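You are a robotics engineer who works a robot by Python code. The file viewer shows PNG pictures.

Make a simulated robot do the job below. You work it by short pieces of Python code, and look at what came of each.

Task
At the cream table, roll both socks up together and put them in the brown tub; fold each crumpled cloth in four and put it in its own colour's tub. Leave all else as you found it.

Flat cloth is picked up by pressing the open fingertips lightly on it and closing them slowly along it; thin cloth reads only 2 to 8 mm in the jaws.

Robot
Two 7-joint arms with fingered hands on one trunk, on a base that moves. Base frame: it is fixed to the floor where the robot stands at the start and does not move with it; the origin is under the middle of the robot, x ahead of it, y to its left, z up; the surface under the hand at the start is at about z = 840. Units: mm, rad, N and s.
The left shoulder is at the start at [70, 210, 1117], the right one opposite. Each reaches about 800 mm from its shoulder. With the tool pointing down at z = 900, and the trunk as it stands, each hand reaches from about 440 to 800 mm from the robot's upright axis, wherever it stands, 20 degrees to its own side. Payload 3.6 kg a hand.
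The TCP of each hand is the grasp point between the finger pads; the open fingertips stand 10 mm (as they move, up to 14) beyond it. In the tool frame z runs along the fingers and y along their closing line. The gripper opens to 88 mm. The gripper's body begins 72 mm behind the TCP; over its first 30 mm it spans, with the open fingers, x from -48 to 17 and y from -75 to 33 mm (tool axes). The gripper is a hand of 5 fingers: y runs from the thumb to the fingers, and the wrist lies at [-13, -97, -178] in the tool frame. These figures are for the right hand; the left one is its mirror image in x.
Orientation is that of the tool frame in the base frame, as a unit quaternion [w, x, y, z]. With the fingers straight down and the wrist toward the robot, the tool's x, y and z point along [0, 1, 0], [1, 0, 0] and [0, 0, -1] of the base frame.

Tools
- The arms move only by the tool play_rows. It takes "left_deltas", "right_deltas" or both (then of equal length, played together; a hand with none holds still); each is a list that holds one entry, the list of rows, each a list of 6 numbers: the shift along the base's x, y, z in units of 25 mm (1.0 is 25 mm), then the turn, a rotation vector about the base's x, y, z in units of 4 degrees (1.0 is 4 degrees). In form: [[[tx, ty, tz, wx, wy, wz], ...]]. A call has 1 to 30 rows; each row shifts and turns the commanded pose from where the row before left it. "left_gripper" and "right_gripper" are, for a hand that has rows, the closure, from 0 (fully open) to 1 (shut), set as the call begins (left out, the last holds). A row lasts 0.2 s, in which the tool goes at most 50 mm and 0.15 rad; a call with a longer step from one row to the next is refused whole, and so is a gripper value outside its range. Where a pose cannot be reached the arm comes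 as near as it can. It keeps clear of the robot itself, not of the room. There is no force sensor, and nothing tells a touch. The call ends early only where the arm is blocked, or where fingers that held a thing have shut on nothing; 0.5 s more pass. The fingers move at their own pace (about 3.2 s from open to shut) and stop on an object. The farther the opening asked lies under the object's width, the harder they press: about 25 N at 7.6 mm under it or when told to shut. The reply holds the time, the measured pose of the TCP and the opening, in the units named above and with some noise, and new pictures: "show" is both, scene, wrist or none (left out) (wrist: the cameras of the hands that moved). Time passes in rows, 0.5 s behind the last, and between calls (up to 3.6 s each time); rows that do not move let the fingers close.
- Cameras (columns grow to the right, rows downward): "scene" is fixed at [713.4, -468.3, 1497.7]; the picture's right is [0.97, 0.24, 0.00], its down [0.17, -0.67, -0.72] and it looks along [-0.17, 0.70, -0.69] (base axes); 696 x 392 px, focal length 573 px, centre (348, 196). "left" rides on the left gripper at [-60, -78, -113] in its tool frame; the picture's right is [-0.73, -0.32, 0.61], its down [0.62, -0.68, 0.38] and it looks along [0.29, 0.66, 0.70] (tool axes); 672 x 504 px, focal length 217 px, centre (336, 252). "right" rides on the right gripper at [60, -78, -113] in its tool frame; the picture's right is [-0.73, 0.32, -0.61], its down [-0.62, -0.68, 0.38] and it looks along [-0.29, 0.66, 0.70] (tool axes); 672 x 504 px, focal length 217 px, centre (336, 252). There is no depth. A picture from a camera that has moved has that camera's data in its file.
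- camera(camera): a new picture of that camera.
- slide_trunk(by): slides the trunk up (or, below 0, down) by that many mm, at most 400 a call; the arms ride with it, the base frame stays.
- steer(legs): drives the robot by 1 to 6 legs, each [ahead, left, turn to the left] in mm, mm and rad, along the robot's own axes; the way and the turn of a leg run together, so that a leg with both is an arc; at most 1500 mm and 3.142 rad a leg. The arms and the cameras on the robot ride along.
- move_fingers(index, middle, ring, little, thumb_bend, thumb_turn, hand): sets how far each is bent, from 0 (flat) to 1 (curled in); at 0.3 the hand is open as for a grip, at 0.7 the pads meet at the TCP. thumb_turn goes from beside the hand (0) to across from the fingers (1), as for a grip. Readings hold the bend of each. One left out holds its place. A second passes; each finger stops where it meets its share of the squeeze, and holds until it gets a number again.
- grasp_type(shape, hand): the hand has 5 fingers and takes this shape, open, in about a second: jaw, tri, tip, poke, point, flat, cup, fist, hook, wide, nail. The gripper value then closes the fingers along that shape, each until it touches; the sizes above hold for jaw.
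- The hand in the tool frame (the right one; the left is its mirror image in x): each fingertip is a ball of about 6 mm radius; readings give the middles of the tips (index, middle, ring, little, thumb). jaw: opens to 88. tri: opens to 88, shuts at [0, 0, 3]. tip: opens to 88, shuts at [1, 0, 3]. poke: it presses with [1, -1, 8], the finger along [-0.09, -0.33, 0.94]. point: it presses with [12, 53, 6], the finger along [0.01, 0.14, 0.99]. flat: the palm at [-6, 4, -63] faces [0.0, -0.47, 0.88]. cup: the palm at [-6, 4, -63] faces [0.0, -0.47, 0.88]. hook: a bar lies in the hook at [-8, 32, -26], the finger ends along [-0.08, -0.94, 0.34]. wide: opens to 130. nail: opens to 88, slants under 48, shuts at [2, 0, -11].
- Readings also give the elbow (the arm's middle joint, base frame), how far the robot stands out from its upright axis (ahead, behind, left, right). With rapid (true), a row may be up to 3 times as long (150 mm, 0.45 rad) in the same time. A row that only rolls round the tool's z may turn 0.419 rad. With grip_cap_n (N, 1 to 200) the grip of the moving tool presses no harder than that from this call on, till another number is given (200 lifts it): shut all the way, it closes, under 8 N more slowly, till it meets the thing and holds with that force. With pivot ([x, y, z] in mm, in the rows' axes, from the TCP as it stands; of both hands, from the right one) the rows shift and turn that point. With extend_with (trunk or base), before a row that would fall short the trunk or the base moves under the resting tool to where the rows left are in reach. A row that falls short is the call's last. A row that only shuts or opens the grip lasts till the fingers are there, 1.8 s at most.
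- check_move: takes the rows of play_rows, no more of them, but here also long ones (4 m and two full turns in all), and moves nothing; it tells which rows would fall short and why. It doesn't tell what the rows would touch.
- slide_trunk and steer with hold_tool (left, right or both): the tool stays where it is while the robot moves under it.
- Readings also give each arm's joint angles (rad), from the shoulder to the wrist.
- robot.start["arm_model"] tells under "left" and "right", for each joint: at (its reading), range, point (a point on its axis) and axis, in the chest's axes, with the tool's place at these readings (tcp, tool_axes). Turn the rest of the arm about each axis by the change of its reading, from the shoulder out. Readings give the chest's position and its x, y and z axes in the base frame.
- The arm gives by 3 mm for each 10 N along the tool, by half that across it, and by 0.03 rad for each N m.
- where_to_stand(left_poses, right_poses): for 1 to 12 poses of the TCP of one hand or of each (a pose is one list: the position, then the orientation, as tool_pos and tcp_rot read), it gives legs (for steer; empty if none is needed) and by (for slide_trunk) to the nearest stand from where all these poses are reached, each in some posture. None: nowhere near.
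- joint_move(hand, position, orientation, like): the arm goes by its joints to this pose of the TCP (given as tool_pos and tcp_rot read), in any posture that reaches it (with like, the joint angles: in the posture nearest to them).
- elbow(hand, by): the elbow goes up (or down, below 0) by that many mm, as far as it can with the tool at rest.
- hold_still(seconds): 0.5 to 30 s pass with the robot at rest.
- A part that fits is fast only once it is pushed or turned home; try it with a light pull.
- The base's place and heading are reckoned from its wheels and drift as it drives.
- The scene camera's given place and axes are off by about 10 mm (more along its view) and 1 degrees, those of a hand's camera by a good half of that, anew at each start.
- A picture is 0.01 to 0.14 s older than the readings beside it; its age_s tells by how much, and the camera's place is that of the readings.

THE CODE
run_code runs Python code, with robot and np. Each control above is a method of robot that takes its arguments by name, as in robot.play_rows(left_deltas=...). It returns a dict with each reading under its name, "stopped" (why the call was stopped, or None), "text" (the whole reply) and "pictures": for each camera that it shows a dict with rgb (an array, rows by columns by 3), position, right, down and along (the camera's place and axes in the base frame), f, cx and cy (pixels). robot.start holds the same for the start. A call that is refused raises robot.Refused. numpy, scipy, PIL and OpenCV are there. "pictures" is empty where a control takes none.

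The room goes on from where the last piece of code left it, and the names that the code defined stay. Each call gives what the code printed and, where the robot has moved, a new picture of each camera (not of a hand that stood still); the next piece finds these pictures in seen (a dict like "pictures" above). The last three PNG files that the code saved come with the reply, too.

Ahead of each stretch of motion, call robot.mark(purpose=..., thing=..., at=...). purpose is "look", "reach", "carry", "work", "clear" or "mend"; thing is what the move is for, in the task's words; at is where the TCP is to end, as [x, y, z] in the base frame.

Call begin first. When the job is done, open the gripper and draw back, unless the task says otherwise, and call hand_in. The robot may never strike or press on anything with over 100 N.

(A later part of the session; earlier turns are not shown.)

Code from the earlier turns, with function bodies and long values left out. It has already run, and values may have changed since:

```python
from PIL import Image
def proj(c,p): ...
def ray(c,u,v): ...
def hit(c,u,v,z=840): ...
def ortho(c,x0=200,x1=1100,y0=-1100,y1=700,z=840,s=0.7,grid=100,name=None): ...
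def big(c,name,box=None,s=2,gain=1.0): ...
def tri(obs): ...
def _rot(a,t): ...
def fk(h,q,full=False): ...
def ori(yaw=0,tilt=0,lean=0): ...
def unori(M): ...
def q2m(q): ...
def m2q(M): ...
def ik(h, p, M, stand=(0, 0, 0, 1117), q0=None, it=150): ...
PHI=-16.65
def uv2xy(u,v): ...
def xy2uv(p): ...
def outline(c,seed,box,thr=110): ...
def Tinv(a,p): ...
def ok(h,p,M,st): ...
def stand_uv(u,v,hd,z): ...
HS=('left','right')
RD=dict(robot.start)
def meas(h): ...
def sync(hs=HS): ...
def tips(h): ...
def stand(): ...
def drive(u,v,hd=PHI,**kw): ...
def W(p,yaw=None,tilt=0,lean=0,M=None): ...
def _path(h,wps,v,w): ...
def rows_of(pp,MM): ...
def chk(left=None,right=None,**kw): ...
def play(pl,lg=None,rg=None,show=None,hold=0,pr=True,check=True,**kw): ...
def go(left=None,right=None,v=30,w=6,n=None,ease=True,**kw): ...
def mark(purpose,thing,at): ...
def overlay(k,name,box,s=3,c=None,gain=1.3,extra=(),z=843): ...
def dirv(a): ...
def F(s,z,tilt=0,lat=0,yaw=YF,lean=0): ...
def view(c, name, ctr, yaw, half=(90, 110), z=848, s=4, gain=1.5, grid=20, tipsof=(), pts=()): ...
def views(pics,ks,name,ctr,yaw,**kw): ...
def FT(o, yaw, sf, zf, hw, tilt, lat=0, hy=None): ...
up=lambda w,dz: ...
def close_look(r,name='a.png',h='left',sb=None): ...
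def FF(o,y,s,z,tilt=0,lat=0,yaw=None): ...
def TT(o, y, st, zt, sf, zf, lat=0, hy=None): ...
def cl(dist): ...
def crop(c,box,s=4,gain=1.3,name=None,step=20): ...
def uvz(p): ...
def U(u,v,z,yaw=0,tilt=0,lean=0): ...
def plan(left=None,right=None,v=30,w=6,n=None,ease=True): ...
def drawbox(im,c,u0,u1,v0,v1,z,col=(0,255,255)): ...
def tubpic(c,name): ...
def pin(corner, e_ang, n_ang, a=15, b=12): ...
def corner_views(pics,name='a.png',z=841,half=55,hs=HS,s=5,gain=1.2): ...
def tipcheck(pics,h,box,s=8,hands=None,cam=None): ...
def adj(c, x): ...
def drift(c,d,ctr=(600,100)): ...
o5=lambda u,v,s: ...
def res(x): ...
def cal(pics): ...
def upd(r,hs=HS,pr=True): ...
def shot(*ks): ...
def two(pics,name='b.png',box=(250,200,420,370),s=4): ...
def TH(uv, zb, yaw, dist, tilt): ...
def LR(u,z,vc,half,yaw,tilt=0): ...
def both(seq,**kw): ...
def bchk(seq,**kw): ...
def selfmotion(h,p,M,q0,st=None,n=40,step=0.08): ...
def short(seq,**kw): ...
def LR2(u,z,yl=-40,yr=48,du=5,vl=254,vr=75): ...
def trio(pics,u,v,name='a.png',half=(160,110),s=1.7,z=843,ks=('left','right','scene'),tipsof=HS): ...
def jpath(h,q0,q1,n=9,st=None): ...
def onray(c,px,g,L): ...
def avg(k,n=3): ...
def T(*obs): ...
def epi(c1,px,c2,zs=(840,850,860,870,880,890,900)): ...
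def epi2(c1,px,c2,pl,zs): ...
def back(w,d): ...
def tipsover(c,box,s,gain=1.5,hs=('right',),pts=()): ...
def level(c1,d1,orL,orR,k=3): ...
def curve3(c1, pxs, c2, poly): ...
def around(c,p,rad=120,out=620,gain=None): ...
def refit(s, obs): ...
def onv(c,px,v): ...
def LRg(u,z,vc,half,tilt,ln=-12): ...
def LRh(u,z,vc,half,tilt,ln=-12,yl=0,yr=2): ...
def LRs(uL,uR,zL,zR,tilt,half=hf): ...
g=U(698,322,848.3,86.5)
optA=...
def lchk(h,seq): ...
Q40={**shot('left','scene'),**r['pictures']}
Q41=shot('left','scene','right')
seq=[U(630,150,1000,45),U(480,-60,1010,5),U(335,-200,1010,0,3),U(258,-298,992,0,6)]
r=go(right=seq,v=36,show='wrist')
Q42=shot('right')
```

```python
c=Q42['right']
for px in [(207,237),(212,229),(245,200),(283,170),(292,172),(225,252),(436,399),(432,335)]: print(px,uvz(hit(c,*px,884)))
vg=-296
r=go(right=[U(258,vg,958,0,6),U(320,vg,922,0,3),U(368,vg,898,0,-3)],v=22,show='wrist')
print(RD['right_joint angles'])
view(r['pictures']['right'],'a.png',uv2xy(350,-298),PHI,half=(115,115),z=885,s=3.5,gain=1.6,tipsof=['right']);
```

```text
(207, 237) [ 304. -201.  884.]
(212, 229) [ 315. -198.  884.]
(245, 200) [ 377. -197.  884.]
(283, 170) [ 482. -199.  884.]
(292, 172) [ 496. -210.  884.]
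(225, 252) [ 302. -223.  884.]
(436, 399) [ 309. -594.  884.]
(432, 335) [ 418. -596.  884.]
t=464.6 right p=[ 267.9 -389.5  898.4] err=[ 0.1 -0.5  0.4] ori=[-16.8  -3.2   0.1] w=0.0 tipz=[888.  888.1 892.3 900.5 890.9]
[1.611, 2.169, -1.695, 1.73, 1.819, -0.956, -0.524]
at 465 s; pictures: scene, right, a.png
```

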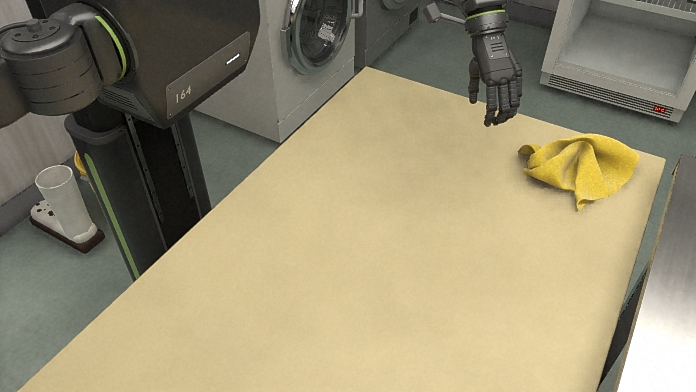

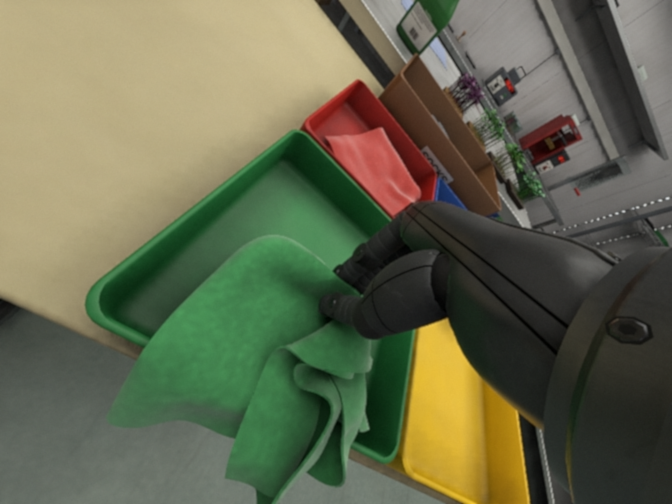

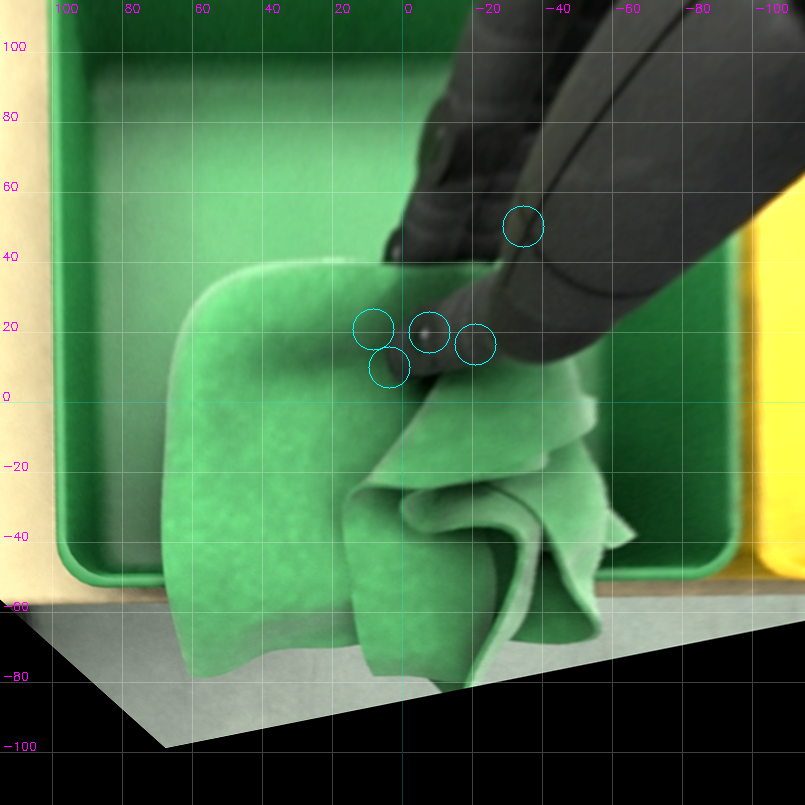

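```python
w=U(388,vg,890,10,-31);lchk('right',[w])
r=go(right=[w],v=14,w=6,show='wrist')
print(RD['right_joint angles'],RD['right_fingertips'])
view(r['pictures']['right'],'a.png',uv2xy(360,-298),PHI,half=(115,115),z=882,s=3.5,gain=1.6,tipsof=['right']);
```

```text
['every row is in reach']
t=467.0 right p=[ 287.2 -394.6  891.2] err=[0.3 0.2 1.2] ori=[ -6.7 -31.1   0.1] w=0.0 tipz=[880.  880.6 885.9 877.3 887.8]
[1.274, 1.831, -1.433, 1.527, 1.702, -1.332, -0.473] [[6.7, 2.9, 4.3], [-9.3, 1.9, 4.2], [-22.5, -1.5, 0.1], [-36.0, 31.5, -9.9], [2.1, -8.3, 2.0]]
at 467 s; pictures: scene, right, a.png
```

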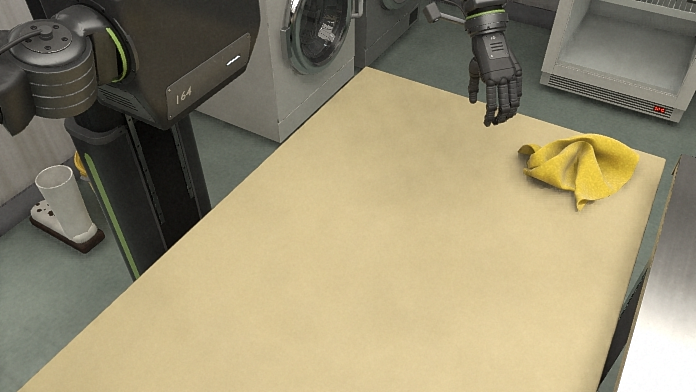

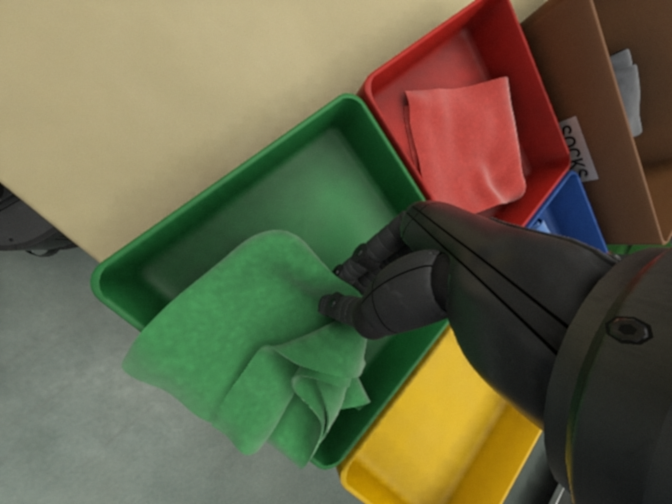

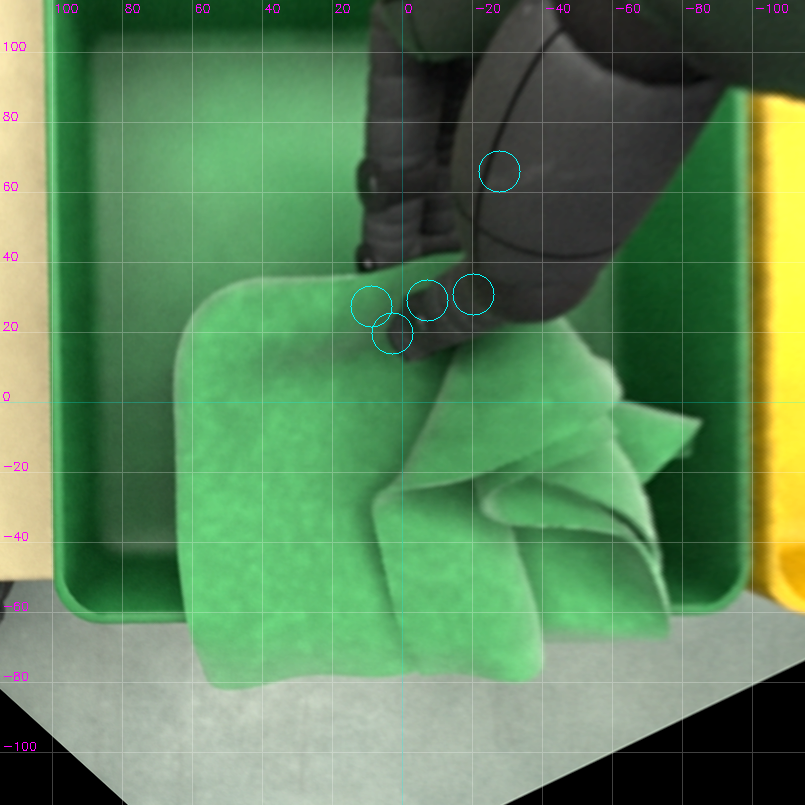

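```python
Q43={'right':avg('right',4)}
crop(Q43['right'],(210,290,390,480),s=6,gain=1.7,name='a.png',step=20)
crop(Q43['right'],(385,60,545,230),s=6,gain=1.4,name='b.png',step=20)
c=Q43['right'];print(uvz(c['position']))
for z in (845,860,875): print([uvz(hit(c,*p,z)) for p in [(369,402),(358,378),(342,408),(303,467),(254,453)]])
```

```text
[ 370. -238. 1024.]
[array([ 350., -420.,  845.]), array([ 358., -392.,  845.]), array([ 330., -400.,  845.]), array([ 275., -409.,  845.]), array([ 262., -363.,  845.])]
[array([ 352., -405.,  860.]), array([ 359., -379.,  860.]), array([ 333., -387.,  860.]), array([ 283., -394.,  860.]), array([ 271., -353.,  860.])]
[array([ 354., -389.,  875.]), array([ 360., -366.,  875.]), array([ 337., -373.,  875.]), array([ 291., -380.,  875.]), array([ 280., -342.,  875.])]
at 467 s; pictures: a.png, b.png
```

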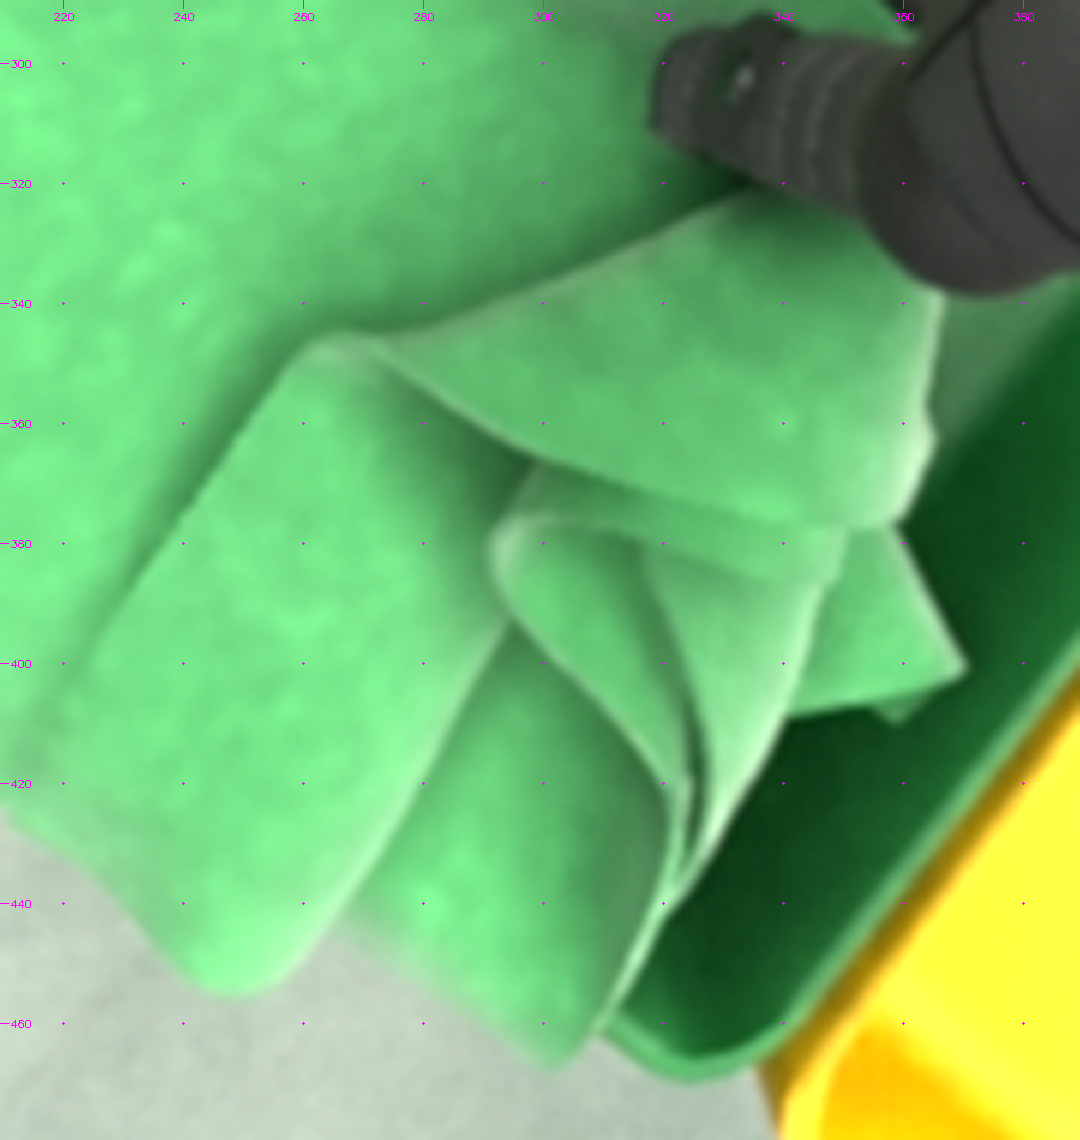

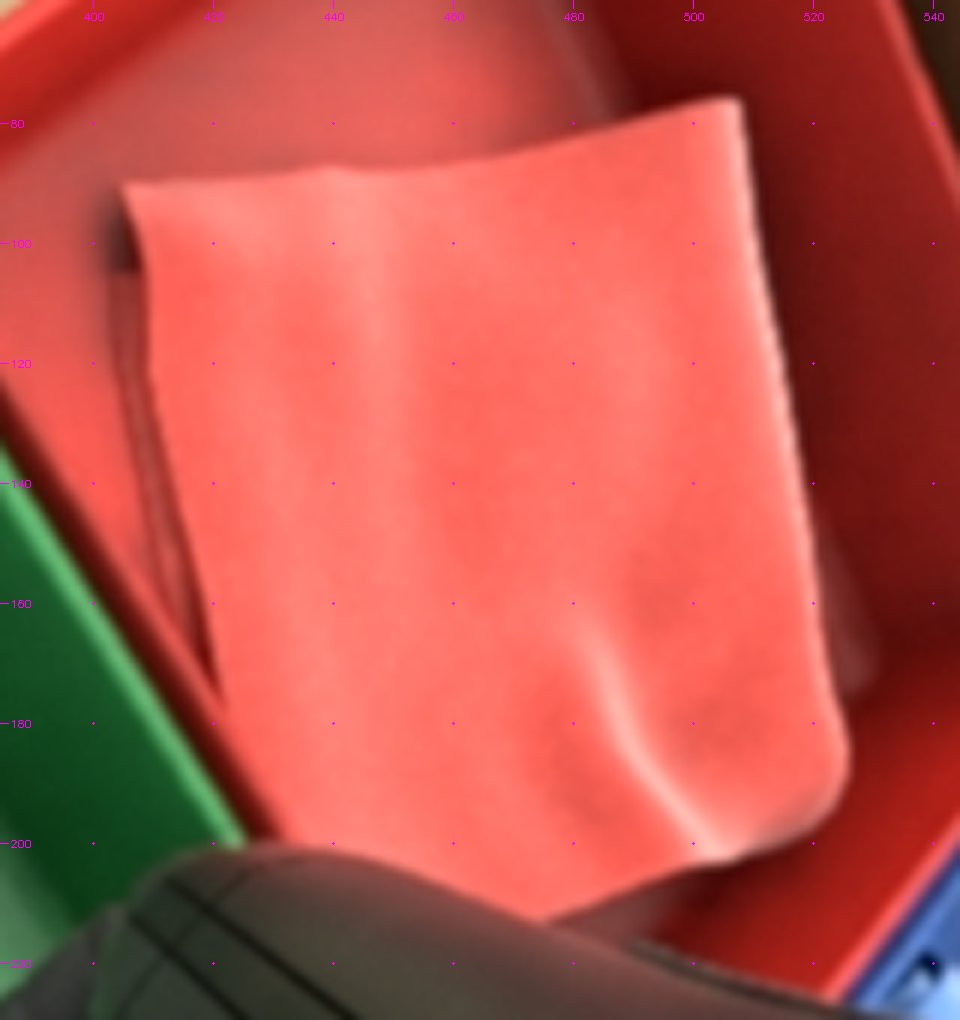

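```python
r=go(right=[U(412,-294,876,6,-22),U(435,-292,864,2,-12)],v=14,w=6,show='wrist')
V=lambda c:view(c,None,uv2xy(396,-296),PHI,half=(110,110),z=850,s=3.2,gain=1.6,tipsof=['right'])
a=V(r['pictures']['right']);Image.fromarray(a).save('a.png')
```

```text
t=469.1 right p=[ 333.1 -405.1  865.1] err=[ 0.  -0.7  1.1] ori=[-14.6 -12.1   0.2] w=0.0 tipz=[854.3 854.6 859.2 862.1 858.9]
at 469 s; pictures: scene, right, a.png
```

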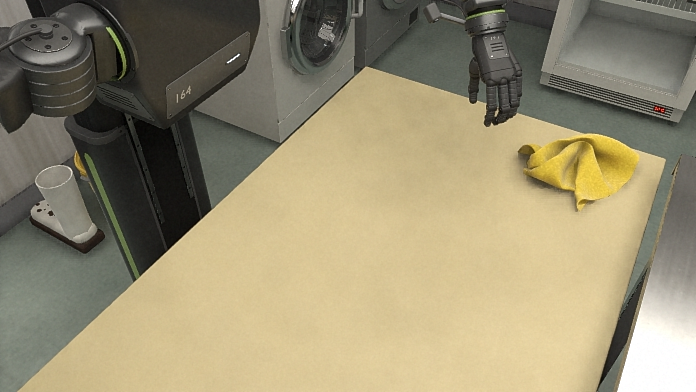

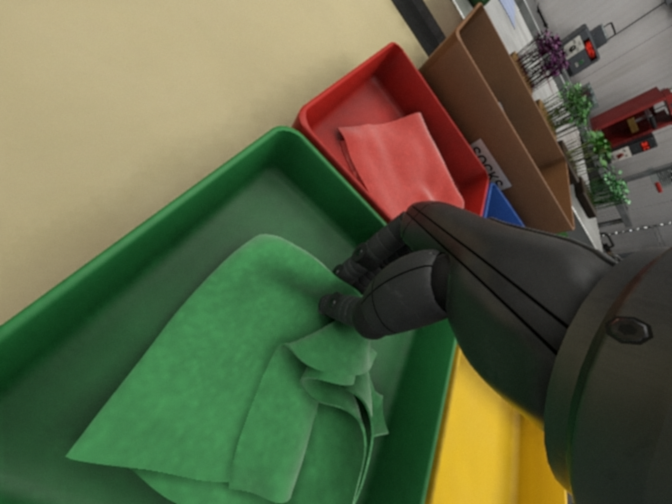

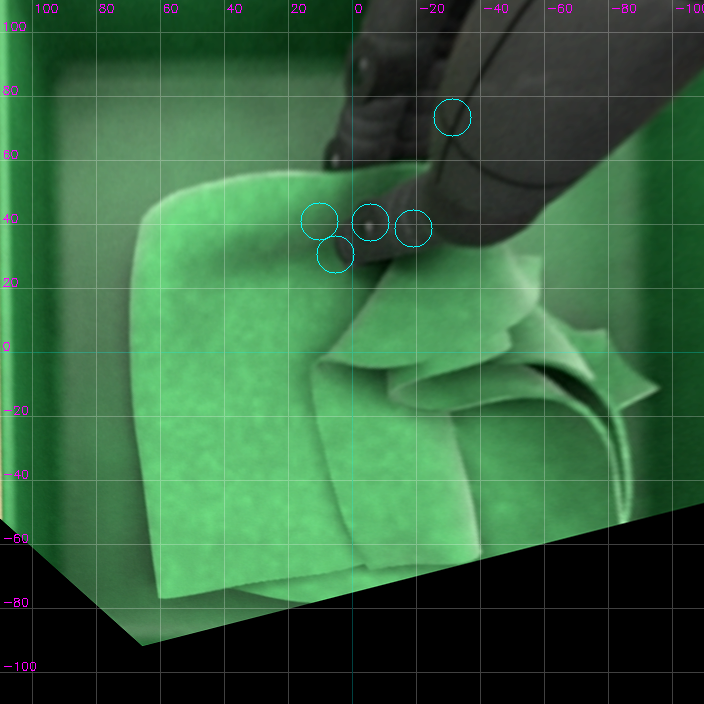

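```python
r=go(right=[U(436,-281,864,2,-12)],n=2,ease=False,pr=False)
mark('clear','green cloth',U(410,-285,935)[0])
r=go(right=[U(435,-281,868,2,-10)],n=6,ease=False,rg=cl(52),show='wrist')
a=V(r['pictures']['right'])
r=go(right=[U(433,-281,900,2,-6),U(410,-288,935,0,0)],v=24,show='wrist')
Q44=shot('right');b=V(Q44['right'])
Image.fromarray(np.hstack([a,b])).save('a.png')
```

```text
t=471.4 right p=[ 336.4 -394.5  868.7] err=[ 0.2 -0.6  0.7] ori=[-14.6 -10.1  -0.2] w=39.2 tipz=[855.5 855.2 858.3 867.3 863.8]
t=473.1 right p=[ 310.3 -394.   936. ] err=[ 0.  -0.6  1. ] ori=[-16.8  -0.1   0.1] w=39.2 tipz=[927.3 927.  930.  939.5 926.4]
at 473 s; pictures: scene, right, a.png
```

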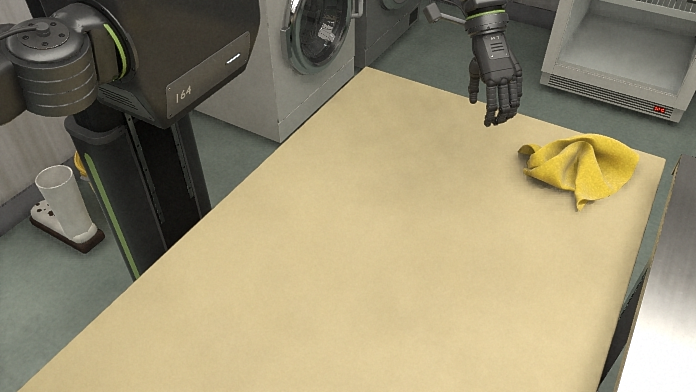

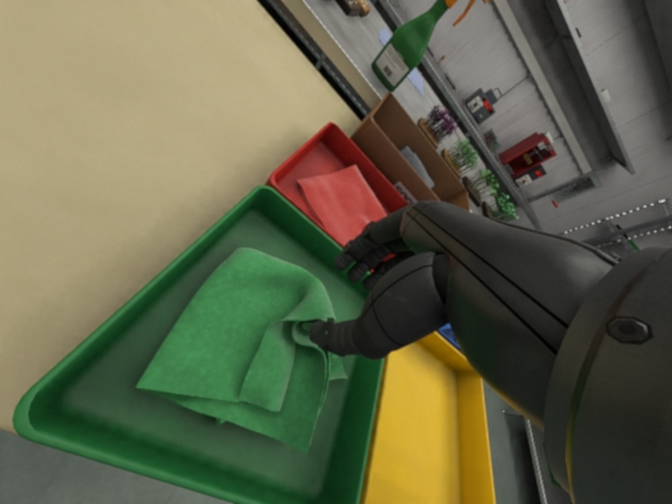

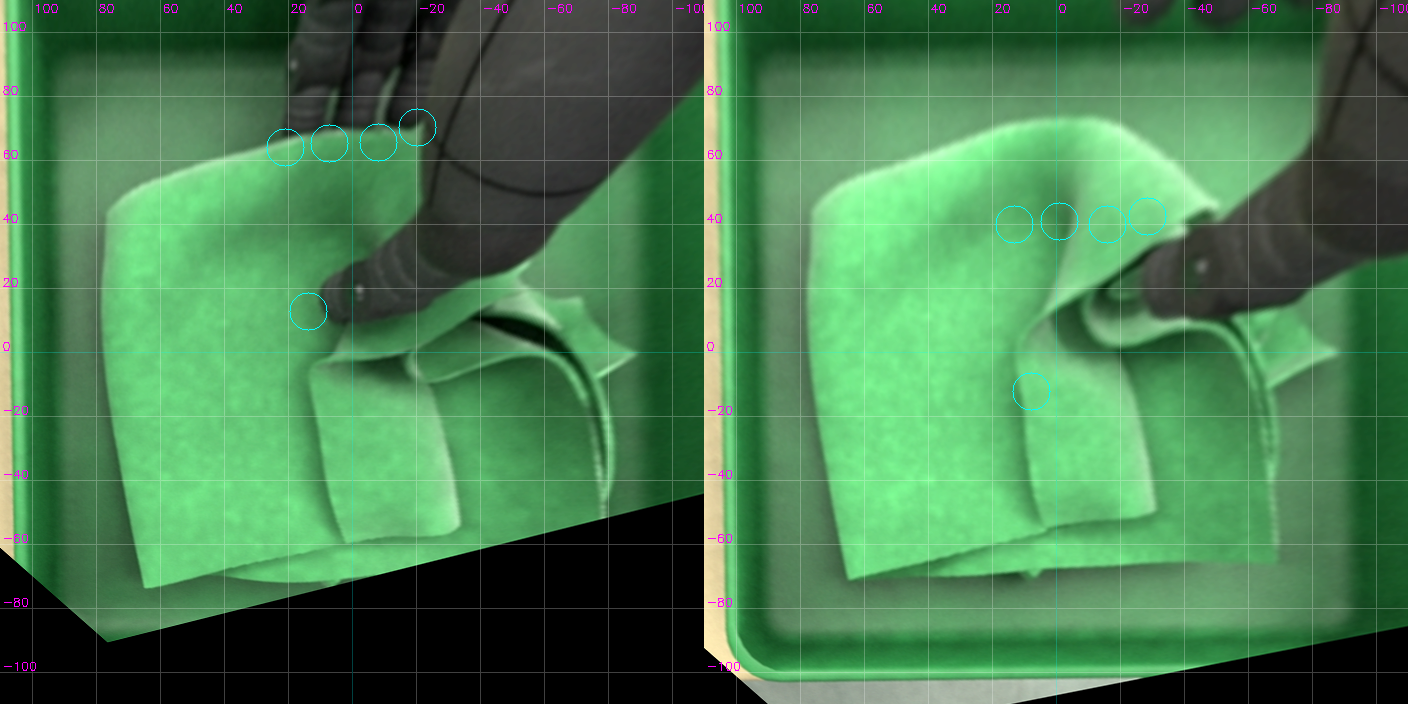

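```python
c=avg('right',3);crop(c,(120,225,370,470),s=4.5,gain=1.7,name='a.png',step=20)
c0=r['pictures']['right']
for z in (850,860,870): print(z,[uvz(hit(c,*p,z)) for p in [(240,248),(255,249),(280,258),(305,270),(320,281),(215,272),(180,320),(138,387)]])
print('floor',[uvz(hit(c,*p,843)) for p in [(253,210),(200,262),(130,340),(300,243),(345,283)]],'rim',[uvz(hit(c,*p,884)) for p in [(258,189),(200,237),(120,312),(300,211),(335,243)]])
gZ=U(435,-242,853,32)
for psi in (28,35):
    e=np.array([436,-250]);d=dirv(psi)
    seq=[U(440,-245,900,32),gZ,U(430,-250,1040,32),U(*(e-215*d),1040,psi,8),U(*(e-215*d),990,psi,8),U(*(e-150*d),935,psi,4),U(*(e-80*d),900,psi,-2),U(*e,864,psi,-8)]
    lchk('right',seq)
```

```text
850 [array([ 441., -221.,  850.]), array([ 450., -232.,  850.]), array([ 460., -257.,  850.]), array([ 467., -288.,  850.]), array([ 468., -310.,  850.]), array([ 409., -220.,  850.]), array([ 367., -225.,  850.]), array([ 325., -232.,  850.])]
860 [array([ 436., -222.,  860.]), array([ 444., -232.,  860.]), array([ 453., -256.,  860.]), array([ 461., -285.,  860.]), array([ 462., -306.,  860.]), array([ 406., -220.,  860.]), array([ 365., -225.,  860.]), array([ 326., -232.,  860.])]
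870 [array([ 430., -222.,  870.]), array([ 438., -232.,  870.]), array([ 447., -254.,  870.]), array([ 454., -282.,  870.]), array([ 455., -301.,  870.]), array([ 402., -221.,  870.]), array([ 363., -225.,  870.]), array([ 326., -232.,  870.])]
floor [array([ 491., -204.,  843.]), array([ 412., -205.,  843.]), array([ 344., -210.,  843.]), array([ 498., -268.,  843.]), array([ 495., -346.,  843.])] rim [array([ 482., -199.,  884.]), array([ 411., -198.,  884.]), array([ 351., -200.,  884.]), array([ 498., -241.,  884.]), array([ 497., -292.,  884.])]
['right hand would fall short: row 4 (row 4: joint 5, 6 at its end (1 is at the shoulder); short by 31.0 mm and 0.017 rad; another posture of the arm reaches the last pose; with extend_with the robot looks for a place from which the rows are in reach)']
['right hand would fall short: row 4, 5 (row 4: joint 5, 6 at its end (1 is at the shoulder); short by 74.0 mm and 0.052 rad; another posture of the arm reaches the last pose; with extend_with the robot looks for a place from which the rows are in reach)']
at 473 s; pictures: scene, a.png
```

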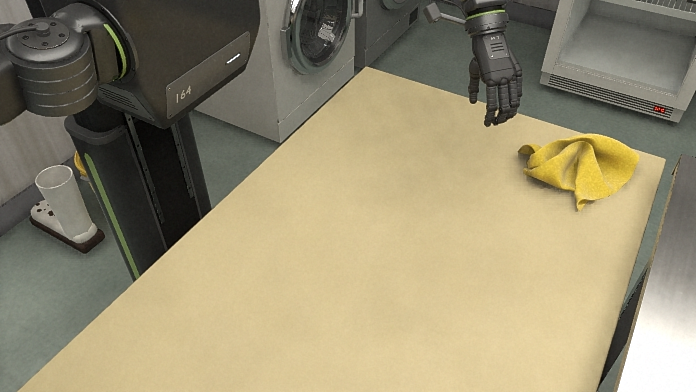

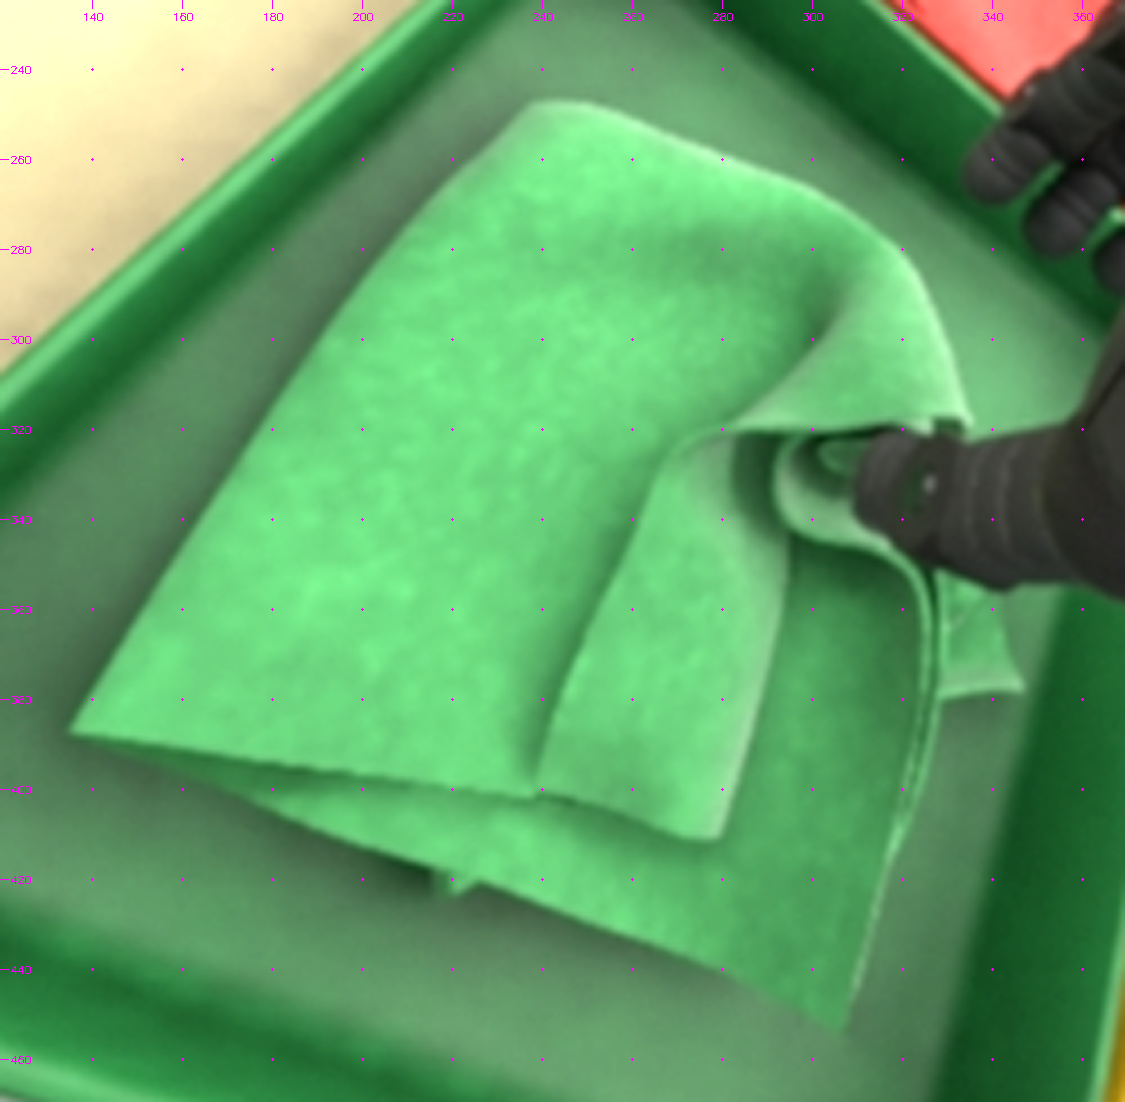

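```python
psi=-45;e=np.array([440,-338]);d=dirv(psi)
relay=[U(*(e-225*d),1045,psi,8),U(*(e-225*d),1005,psi,8),U(*(e-160*d),945,psi,4),U(*(e-90*d),903,psi,-2),U(*e,864,psi,-8)]
lchk('right',[U(440,-245,900,32),gZ,U(425,-255,1045,25),U(360,-230,1050,-10,5)]+relay)
q=RD['right_joint angles']
for w in relay:
    q,e_,m,j,el=ik('right',*w,stand(),q0=q);print(uvz(w[0]),q.round(2),round(e_,1),round(m,2),j,uvz(el))
```

```text
['right hand would fall short: row 5, 6, 7 (row 5: joint 2, 4, 6 at its end (1 is at the shoulder); short by 14.0 mm and 0.087 rad; another posture of the arm reaches the last pose; with extend_with the robot looks for a place from which the rows are in reach)']
[ 281. -179. 1045.] [ 1.79  2.54 -1.17  2.48  1.39 -1.38  0.68] 44.9 0.03 2 [ -60.  -87. 1077.]
[ 281. -179. 1005.] [ 1.91  2.54 -1.36  2.48  1.23 -1.38  0.65] 56.0 0.03 2 [ -50.  -88. 1044.]
[ 327. -225.  945.] [ 1.21  2.49 -1.49  2.38  1.04 -0.78  1.03] 0.0 0.08 2 [ -37. -100. 1199.]
[ 376. -274.  903.] [ 0.95  2.21 -1.42  2.07  1.14 -0.67  1.03] 0.0 0.36 2 [  47. -153. 1214.]
[ 440. -338.  864.] [ 0.69  1.89 -1.2   1.59  1.48 -0.67  0.71] 0.0 0.67 2 [ 137. -188. 1180.]
at 473 s; pictures: scene
```

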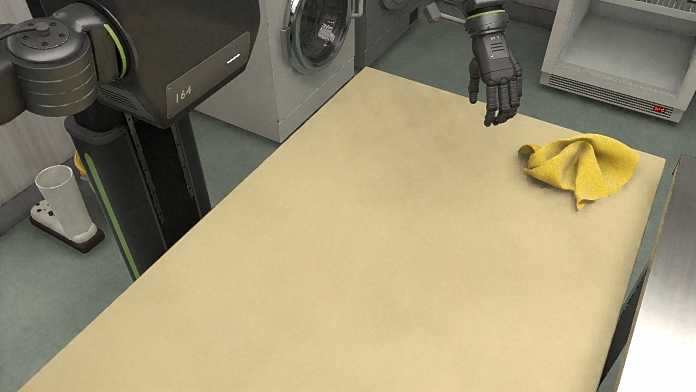

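```python
for D,y0,t0 in [(215,-30,8),(215,-25,14),(205,-35,12),(215,-35,20),(215,-20,5)]:
    relay=[U(*(e-D*d),1035,y0,t0),U(*(e-D*d),1003,y0,t0),U(*(e-158*d),945,(y0-45)/2,t0/2),U(*(e-90*d),903,psi,-2),U(*e,864,psi,-8)]
    print(D,y0,t0,end=' ');lchk('right',[U(440,-245,900,32),gZ,U(425,-255,1045,25),U(360,-230,1045,0,5)]+relay)
```

```text
215 -30 8 ['right hand would fall short: row 5, 6, 7 (row 5: joint 2, 6 at its end (1 is at the shoulder); short by 8.0 mm and 0.052 rad; another posture of the arm reaches the last pose; with extend_with the robot looks for a place from which the rows are in reach)']
215 -25 14 ['right hand would fall short: row 5, 6, 7 (row 5: joint 2, 6 at its end (1 is at the shoulder); short by 18.0 mm and 0.087 rad; another posture of the arm reaches the last pose; with extend_with the robot looks for a place from which the rows are in reach)']
205 -35 12 ['right hand would fall short: row 5, 6, 7 (row 5: joint 2, 6 at its end (1 is at the shoulder); short by 8.0 mm and 0.052 rad; another posture of the arm reaches the last pose; with extend_with the robot looks for a place from which the rows are in reach)']
215 -35 20 ['right hand would fall short: row 5, 6, 7 (row 5: joint 2, 6 at its end (1 is at the shoulder); short by 27.0 mm and 0.209 rad; another posture of the arm reaches the last pose; with extend_with the robot looks for a place from which the rows are in reach)']
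215 -20 5 ['right hand would fall short: row 6 (row 6: joint 2, 6 at its end (1 is at the shoulder); short by 30.0 mm and 0.0 rad; another posture of the arm reaches the last pose; with extend_with the robot looks for a place from which the rows are in reach)']
at 473 s; pictures: scene
```

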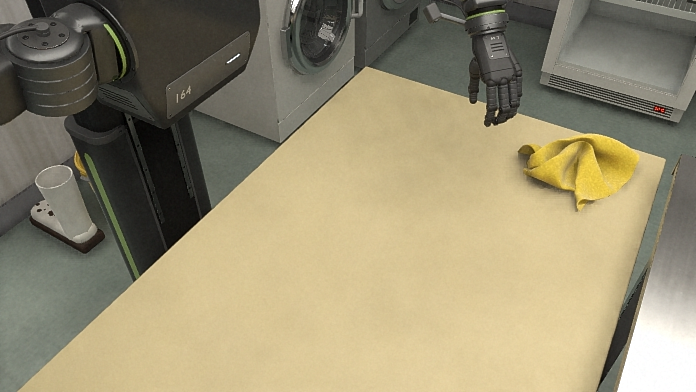

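```python
relay=[U(*(e-220*d),1040,-42,6),U(*(e-220*d),1003,-42,6),U(*(e-158*d),945,-44,3),U(*(e-90*d),903,psi,-2),U(*e,864,psi,-8)]
for su,sv in [(85,425),(60,410)]:
    sh=np.r_[uv2xy(*(xy2uv(stand()[:2])-[su,sv]))-uv2xy(0,0),0]
    print(su,sv,end=' ');lchk('right',[U(440,-245,900,32),gZ,U(425,-255,1045,25),U(400,-260,1045,0,5)]+[(p+sh,M) for p,M in relay])
    q=RD['right_joint angles']
    for w in relay:
        q,e_,m,j,el=ik('right',*w,stand_uv(su,sv,PHI,1117),q0=q);print('  ',uvz(w[0]),q.round(2),round(e_,1),round(m,2),j,uvz(el))
```

```text
85 425 ['every row is in reach']
   [ 284. -182. 1040.] [ 1.46  2.49 -1.25  2.12  1.47 -1.05  0.45] 0.0 0.08 2 [ -73.    7. 1151.]
   [ 284. -182. 1003.] [ 1.48  2.5  -1.38  2.15  1.39 -0.96  0.48] 0.0 0.06 2 [ -76.    9. 1144.]
   [ 328. -226.  945.] [ 1.19  2.29 -1.46  1.94  1.33 -0.7   0.64] 0.0 0.28 2 [ -14.  -35. 1187.]
   [ 376. -274.  903.] [ 0.95  2.02 -1.39  1.59  1.52 -0.63  0.53] 0.0 0.54 2 [  67.  -74. 1184.]
   [ 440. -338.  864.] [ 0.82  1.59 -1.11  0.91  1.7  -0.85  0.12] 0.0 0.57 6 [ 176.  -92. 1112.]
60 410 ['every row is in reach']
   [ 284. -182. 1040.] [ 1.39  2.44 -1.22  2.16  1.43 -1.03  0.58] 0.0 0.12 2 [ -86.  -18. 1166.]
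   [ 284. -182. 1003.] [ 1.41  2.45 -1.35  2.2   1.33 -0.95  0.62] 0.0 0.11 2 [ -88.  -17. 1158.]
   [ 328. -226.  945.] [ 1.13  2.24 -1.41  1.97  1.26 -0.72  0.77] 0.0 0.32 2 [ -23.  -59. 1193.]
   [ 376. -274.  903.] [ 0.87  1.98 -1.3   1.62  1.45 -0.65  0.65] 0.0 0.58 2 [  57.  -92. 1186.]
   [ 440. -338.  864.] [ 0.82  1.54 -1.05  0.94  1.59 -0.88  0.21] 0.0 0.53 6 [ 162. -106. 1105.]
at 473 s; pictures: scene
```

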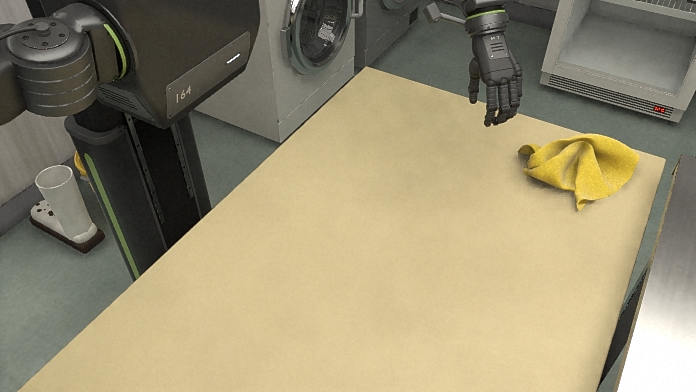

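```python
gZ=U(436,-243,853,32,1)
mark('mend','green cloth',gZ[0])
r=go(right=[U(434,-246,895,30,1),gZ],v=16,rg=cl(50),show='wrist')
print(RD['right_fingertips'],[uvz(p) for p in tips('right')])
Image.fromarray(tipsover(r['pictures']['right'],(250,200,430,380),5,1.8)).save('a.png')
```

```text
t=475.6 right p=[ 348.4 -357.9  856.5] err=[ 0.3 -0.2  3.5] ori=[15.2  0.7 -0.2] w=38.3 tipz=[848.1 847.5 851.4 860.1 848.5]
[[5.2, 24.3, 2.7], [-9.1, 24.9, 3.3], [-24.0, 24.8, -0.5], [-36.0, 27.1, -9.2], [-0.2, -26.0, 1.7]] [array([ 454., -226.,  854.]), array([ 462., -238.,  854.]), array([ 470., -250.,  857.]), array([ 478., -259.,  866.]), array([ 414., -257.,  854.])]
at 476 s; pictures: scene, right, a.png
```

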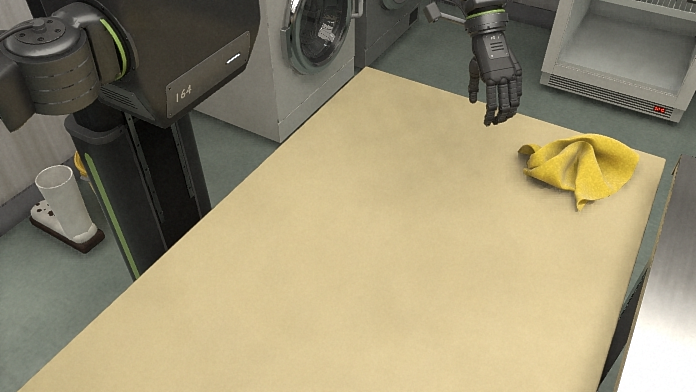

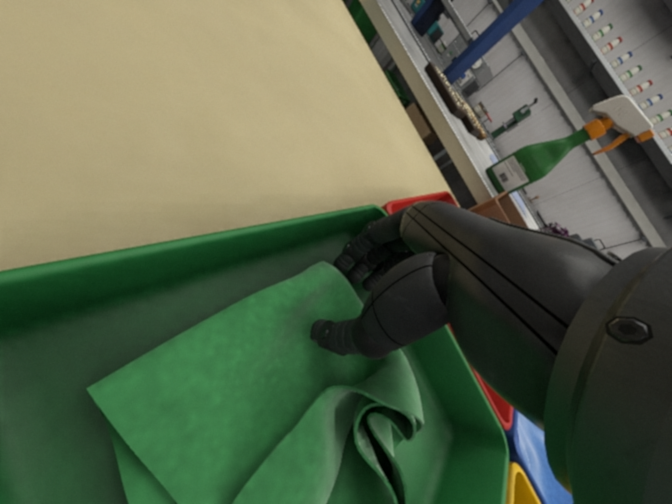

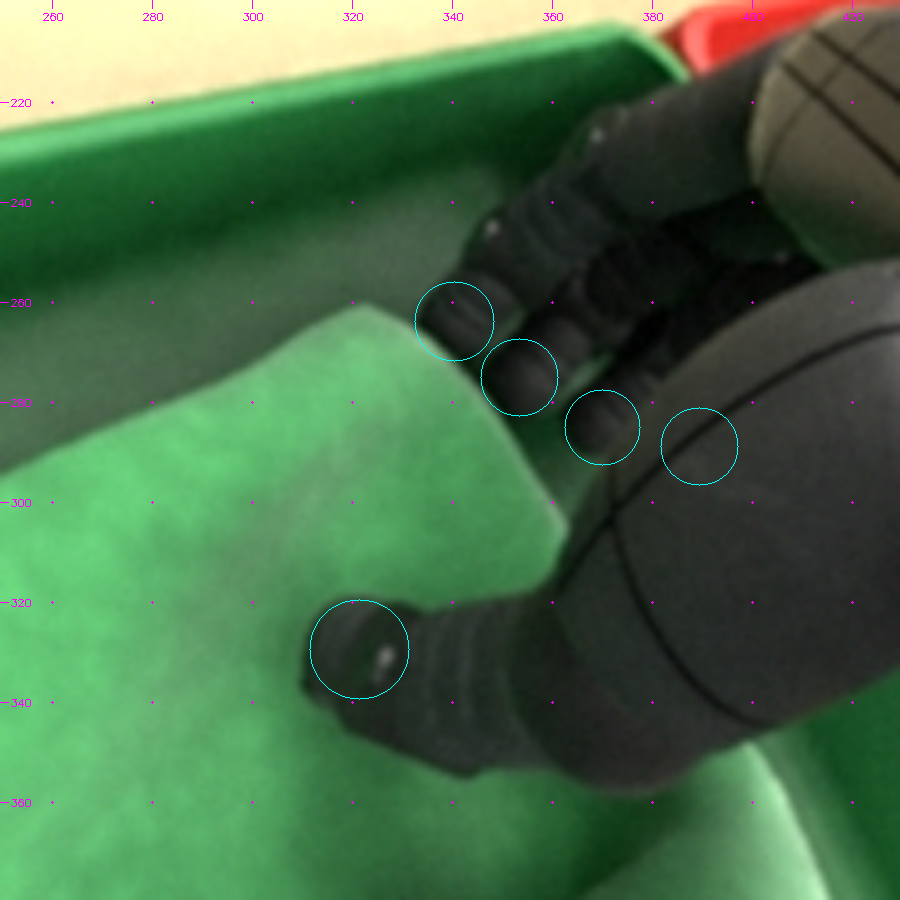

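```python
gZ=U(436,-243,854,32,1)
r=go(right=[gZ],n=1,hold=8,rg=1,show='wrist',grip_cap_n=25)
print(RD['right_fingertips'])
crop(r['pictures']['right'],(230,200,430,400),5,1.8,name='b.png');
```

```text
t=478.0 right p=[ 348.7 -357.7  856.6] err=[0.6 0.  2.6] ori=[15.3  0.8 -0.3] w=0.0 tipz=[847.4 846.7 851.  861.1 848.7]
[[6.4, 1.0, 3.2], [-9.6, 1.1, 4.0], [-22.8, -1.4, -0.3], [-35.7, -0.2, -10.3], [0.5, -10.3, 1.8]]
at 478 s; pictures: scene, right, b.png
```

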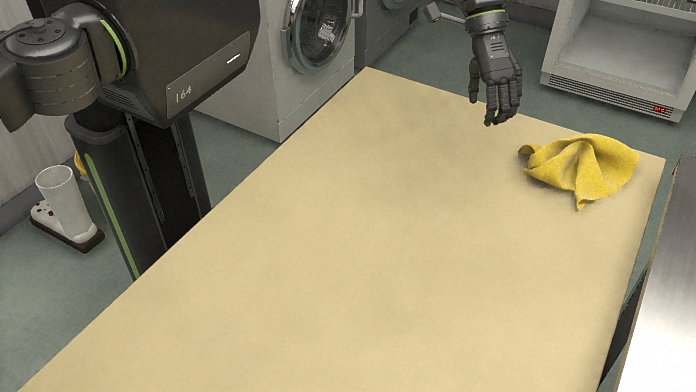

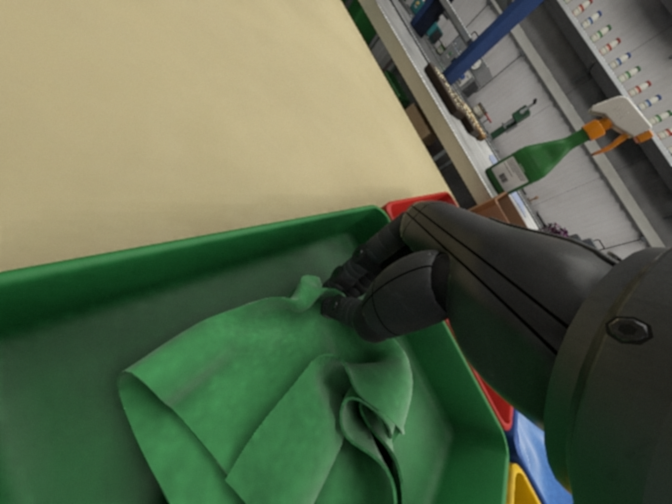

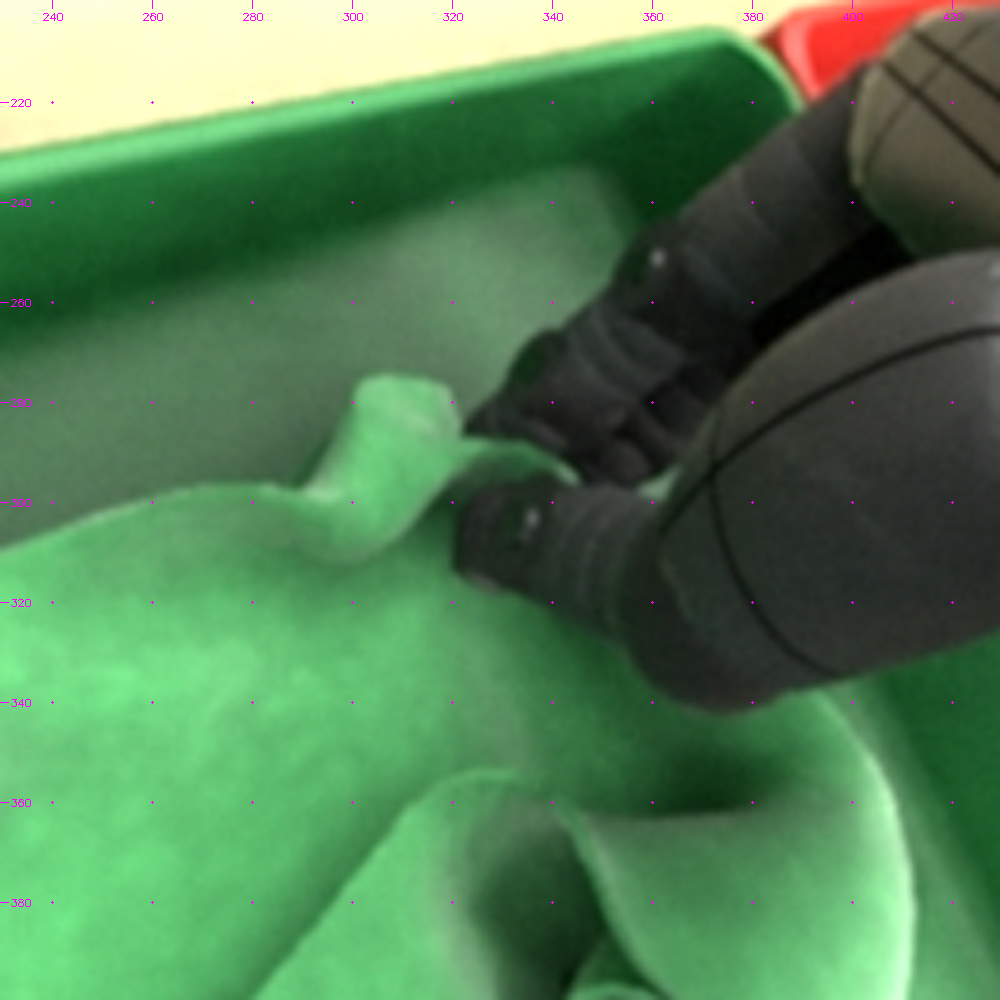

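```python
r=go(right=[U(425,-252,925,32,1),U(405,-270,1045,20,3)],v=22,show='wrist')
print(RD['right_fingertips'],RD['right_joint angles'])
```

```text
t=480.8 right p=[ 310.8 -375.3 1045.9] err=[ 0.1 -0.6  0.9] ori=[ 3.5  2.9 -0.1] w=0.0 tipz=[1036.7 1035.3 1039.6 1050.2 1036.9]
[[6.4, 1.0, 3.2], [-8.9, -0.1, 4.6], [-22.7, -1.6, 0.3], [-35.7, -0.2, -10.3], [0.5, -9.0, 2.5]] [1.248, 2.084, -1.126, 1.595, 2.231, -1.232, -0.829]
at 481 s; pictures: scene, right
```

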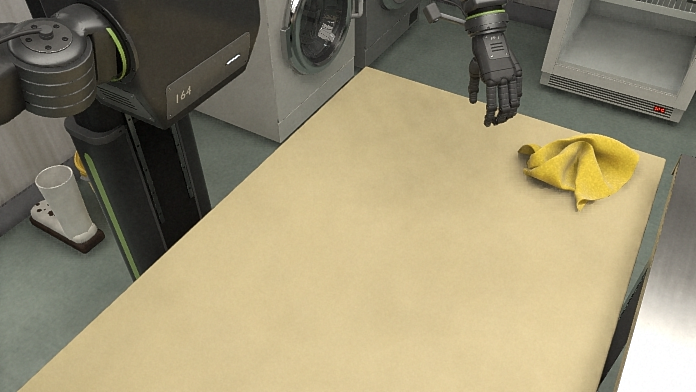

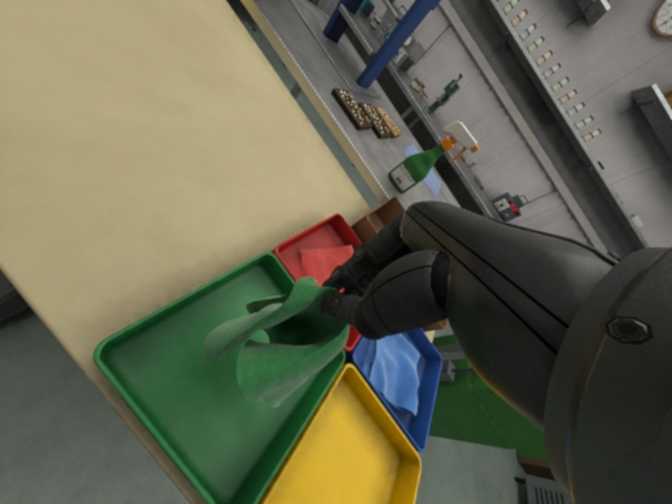

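```python
Q45={k:avg(k,4) for k in HS}
px=proj(Q45['left'],meas('right')[0]-[0,0,80])[0];print(px)
crop(Q45['right'],(170,220,420,450),4,1.7,name='a.png')
x,y=int(px[0]),int(px[1])
if 0<x<672 and -30<y<504: crop(Q45['left'],(max(x-60,0),max(y-55,0),min(x+60,672),max(y+55,60)),8,1.9,name='b.png')
```

```text
[ 801.42681847 -562.47028845]
at 481 s; pictures: a.png
```

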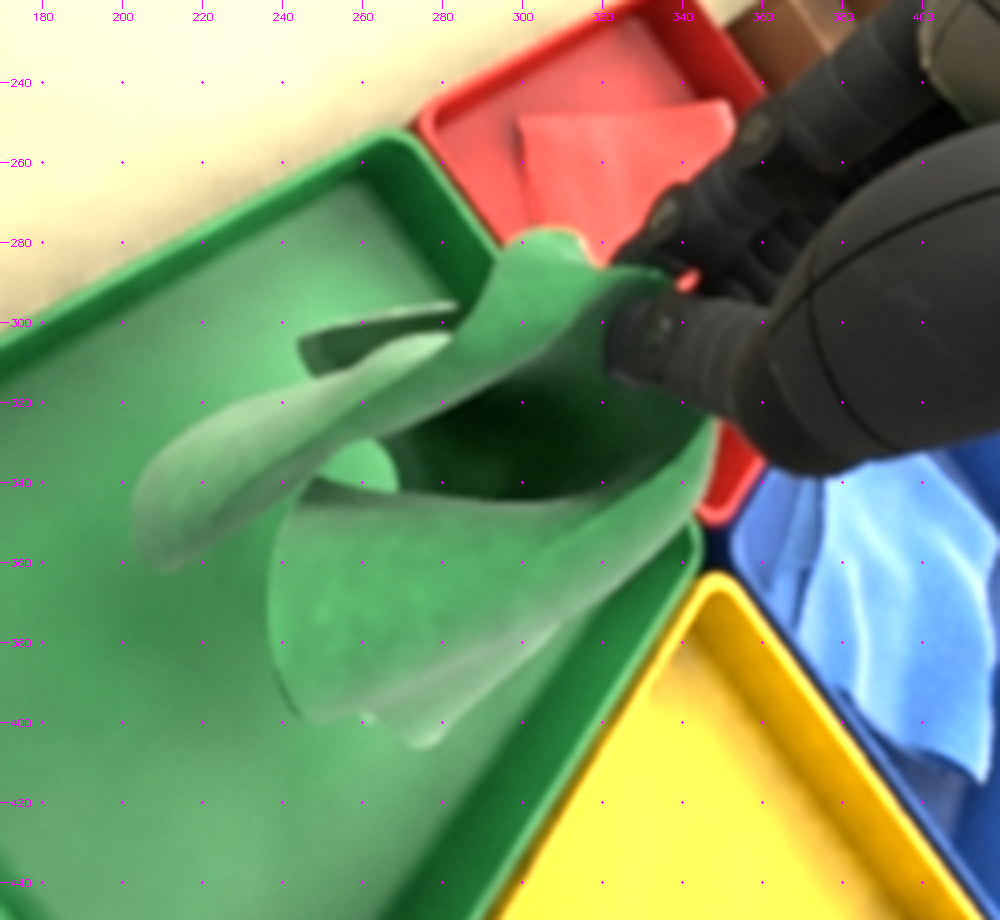

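```python
print(RD['right_bend'])
r=robot.move_fingers(hand='right',middle=0.6,ring=0.55,little=0.55);upd(r,['right'])
print(RD['right_fingertips'],RD['right_bend'])
```

```text
[0.7, 0.71, 0.72, 0.72, 0.67, 1.0]
t=482.7 right p=[ 311.2 -375.4 1045.9] err=[ 0.5 -0.7  0.9] ori=[3.1 2.8 0. ] w=0.0 tipz=[1036.9 1037.2 1040.5 1051.7 1042.8]
[[6.3, 2.0, 3.1], [-8.8, 19.0, 3.6], [-23.4, 21.9, 0.5], [-36.3, 25.5, -10.6], [-5.8, 5.4, -2.6]] [0.71, 0.58, 0.55, 0.55, 0.73, 1.0]
at 483 s; pictures: scene
```

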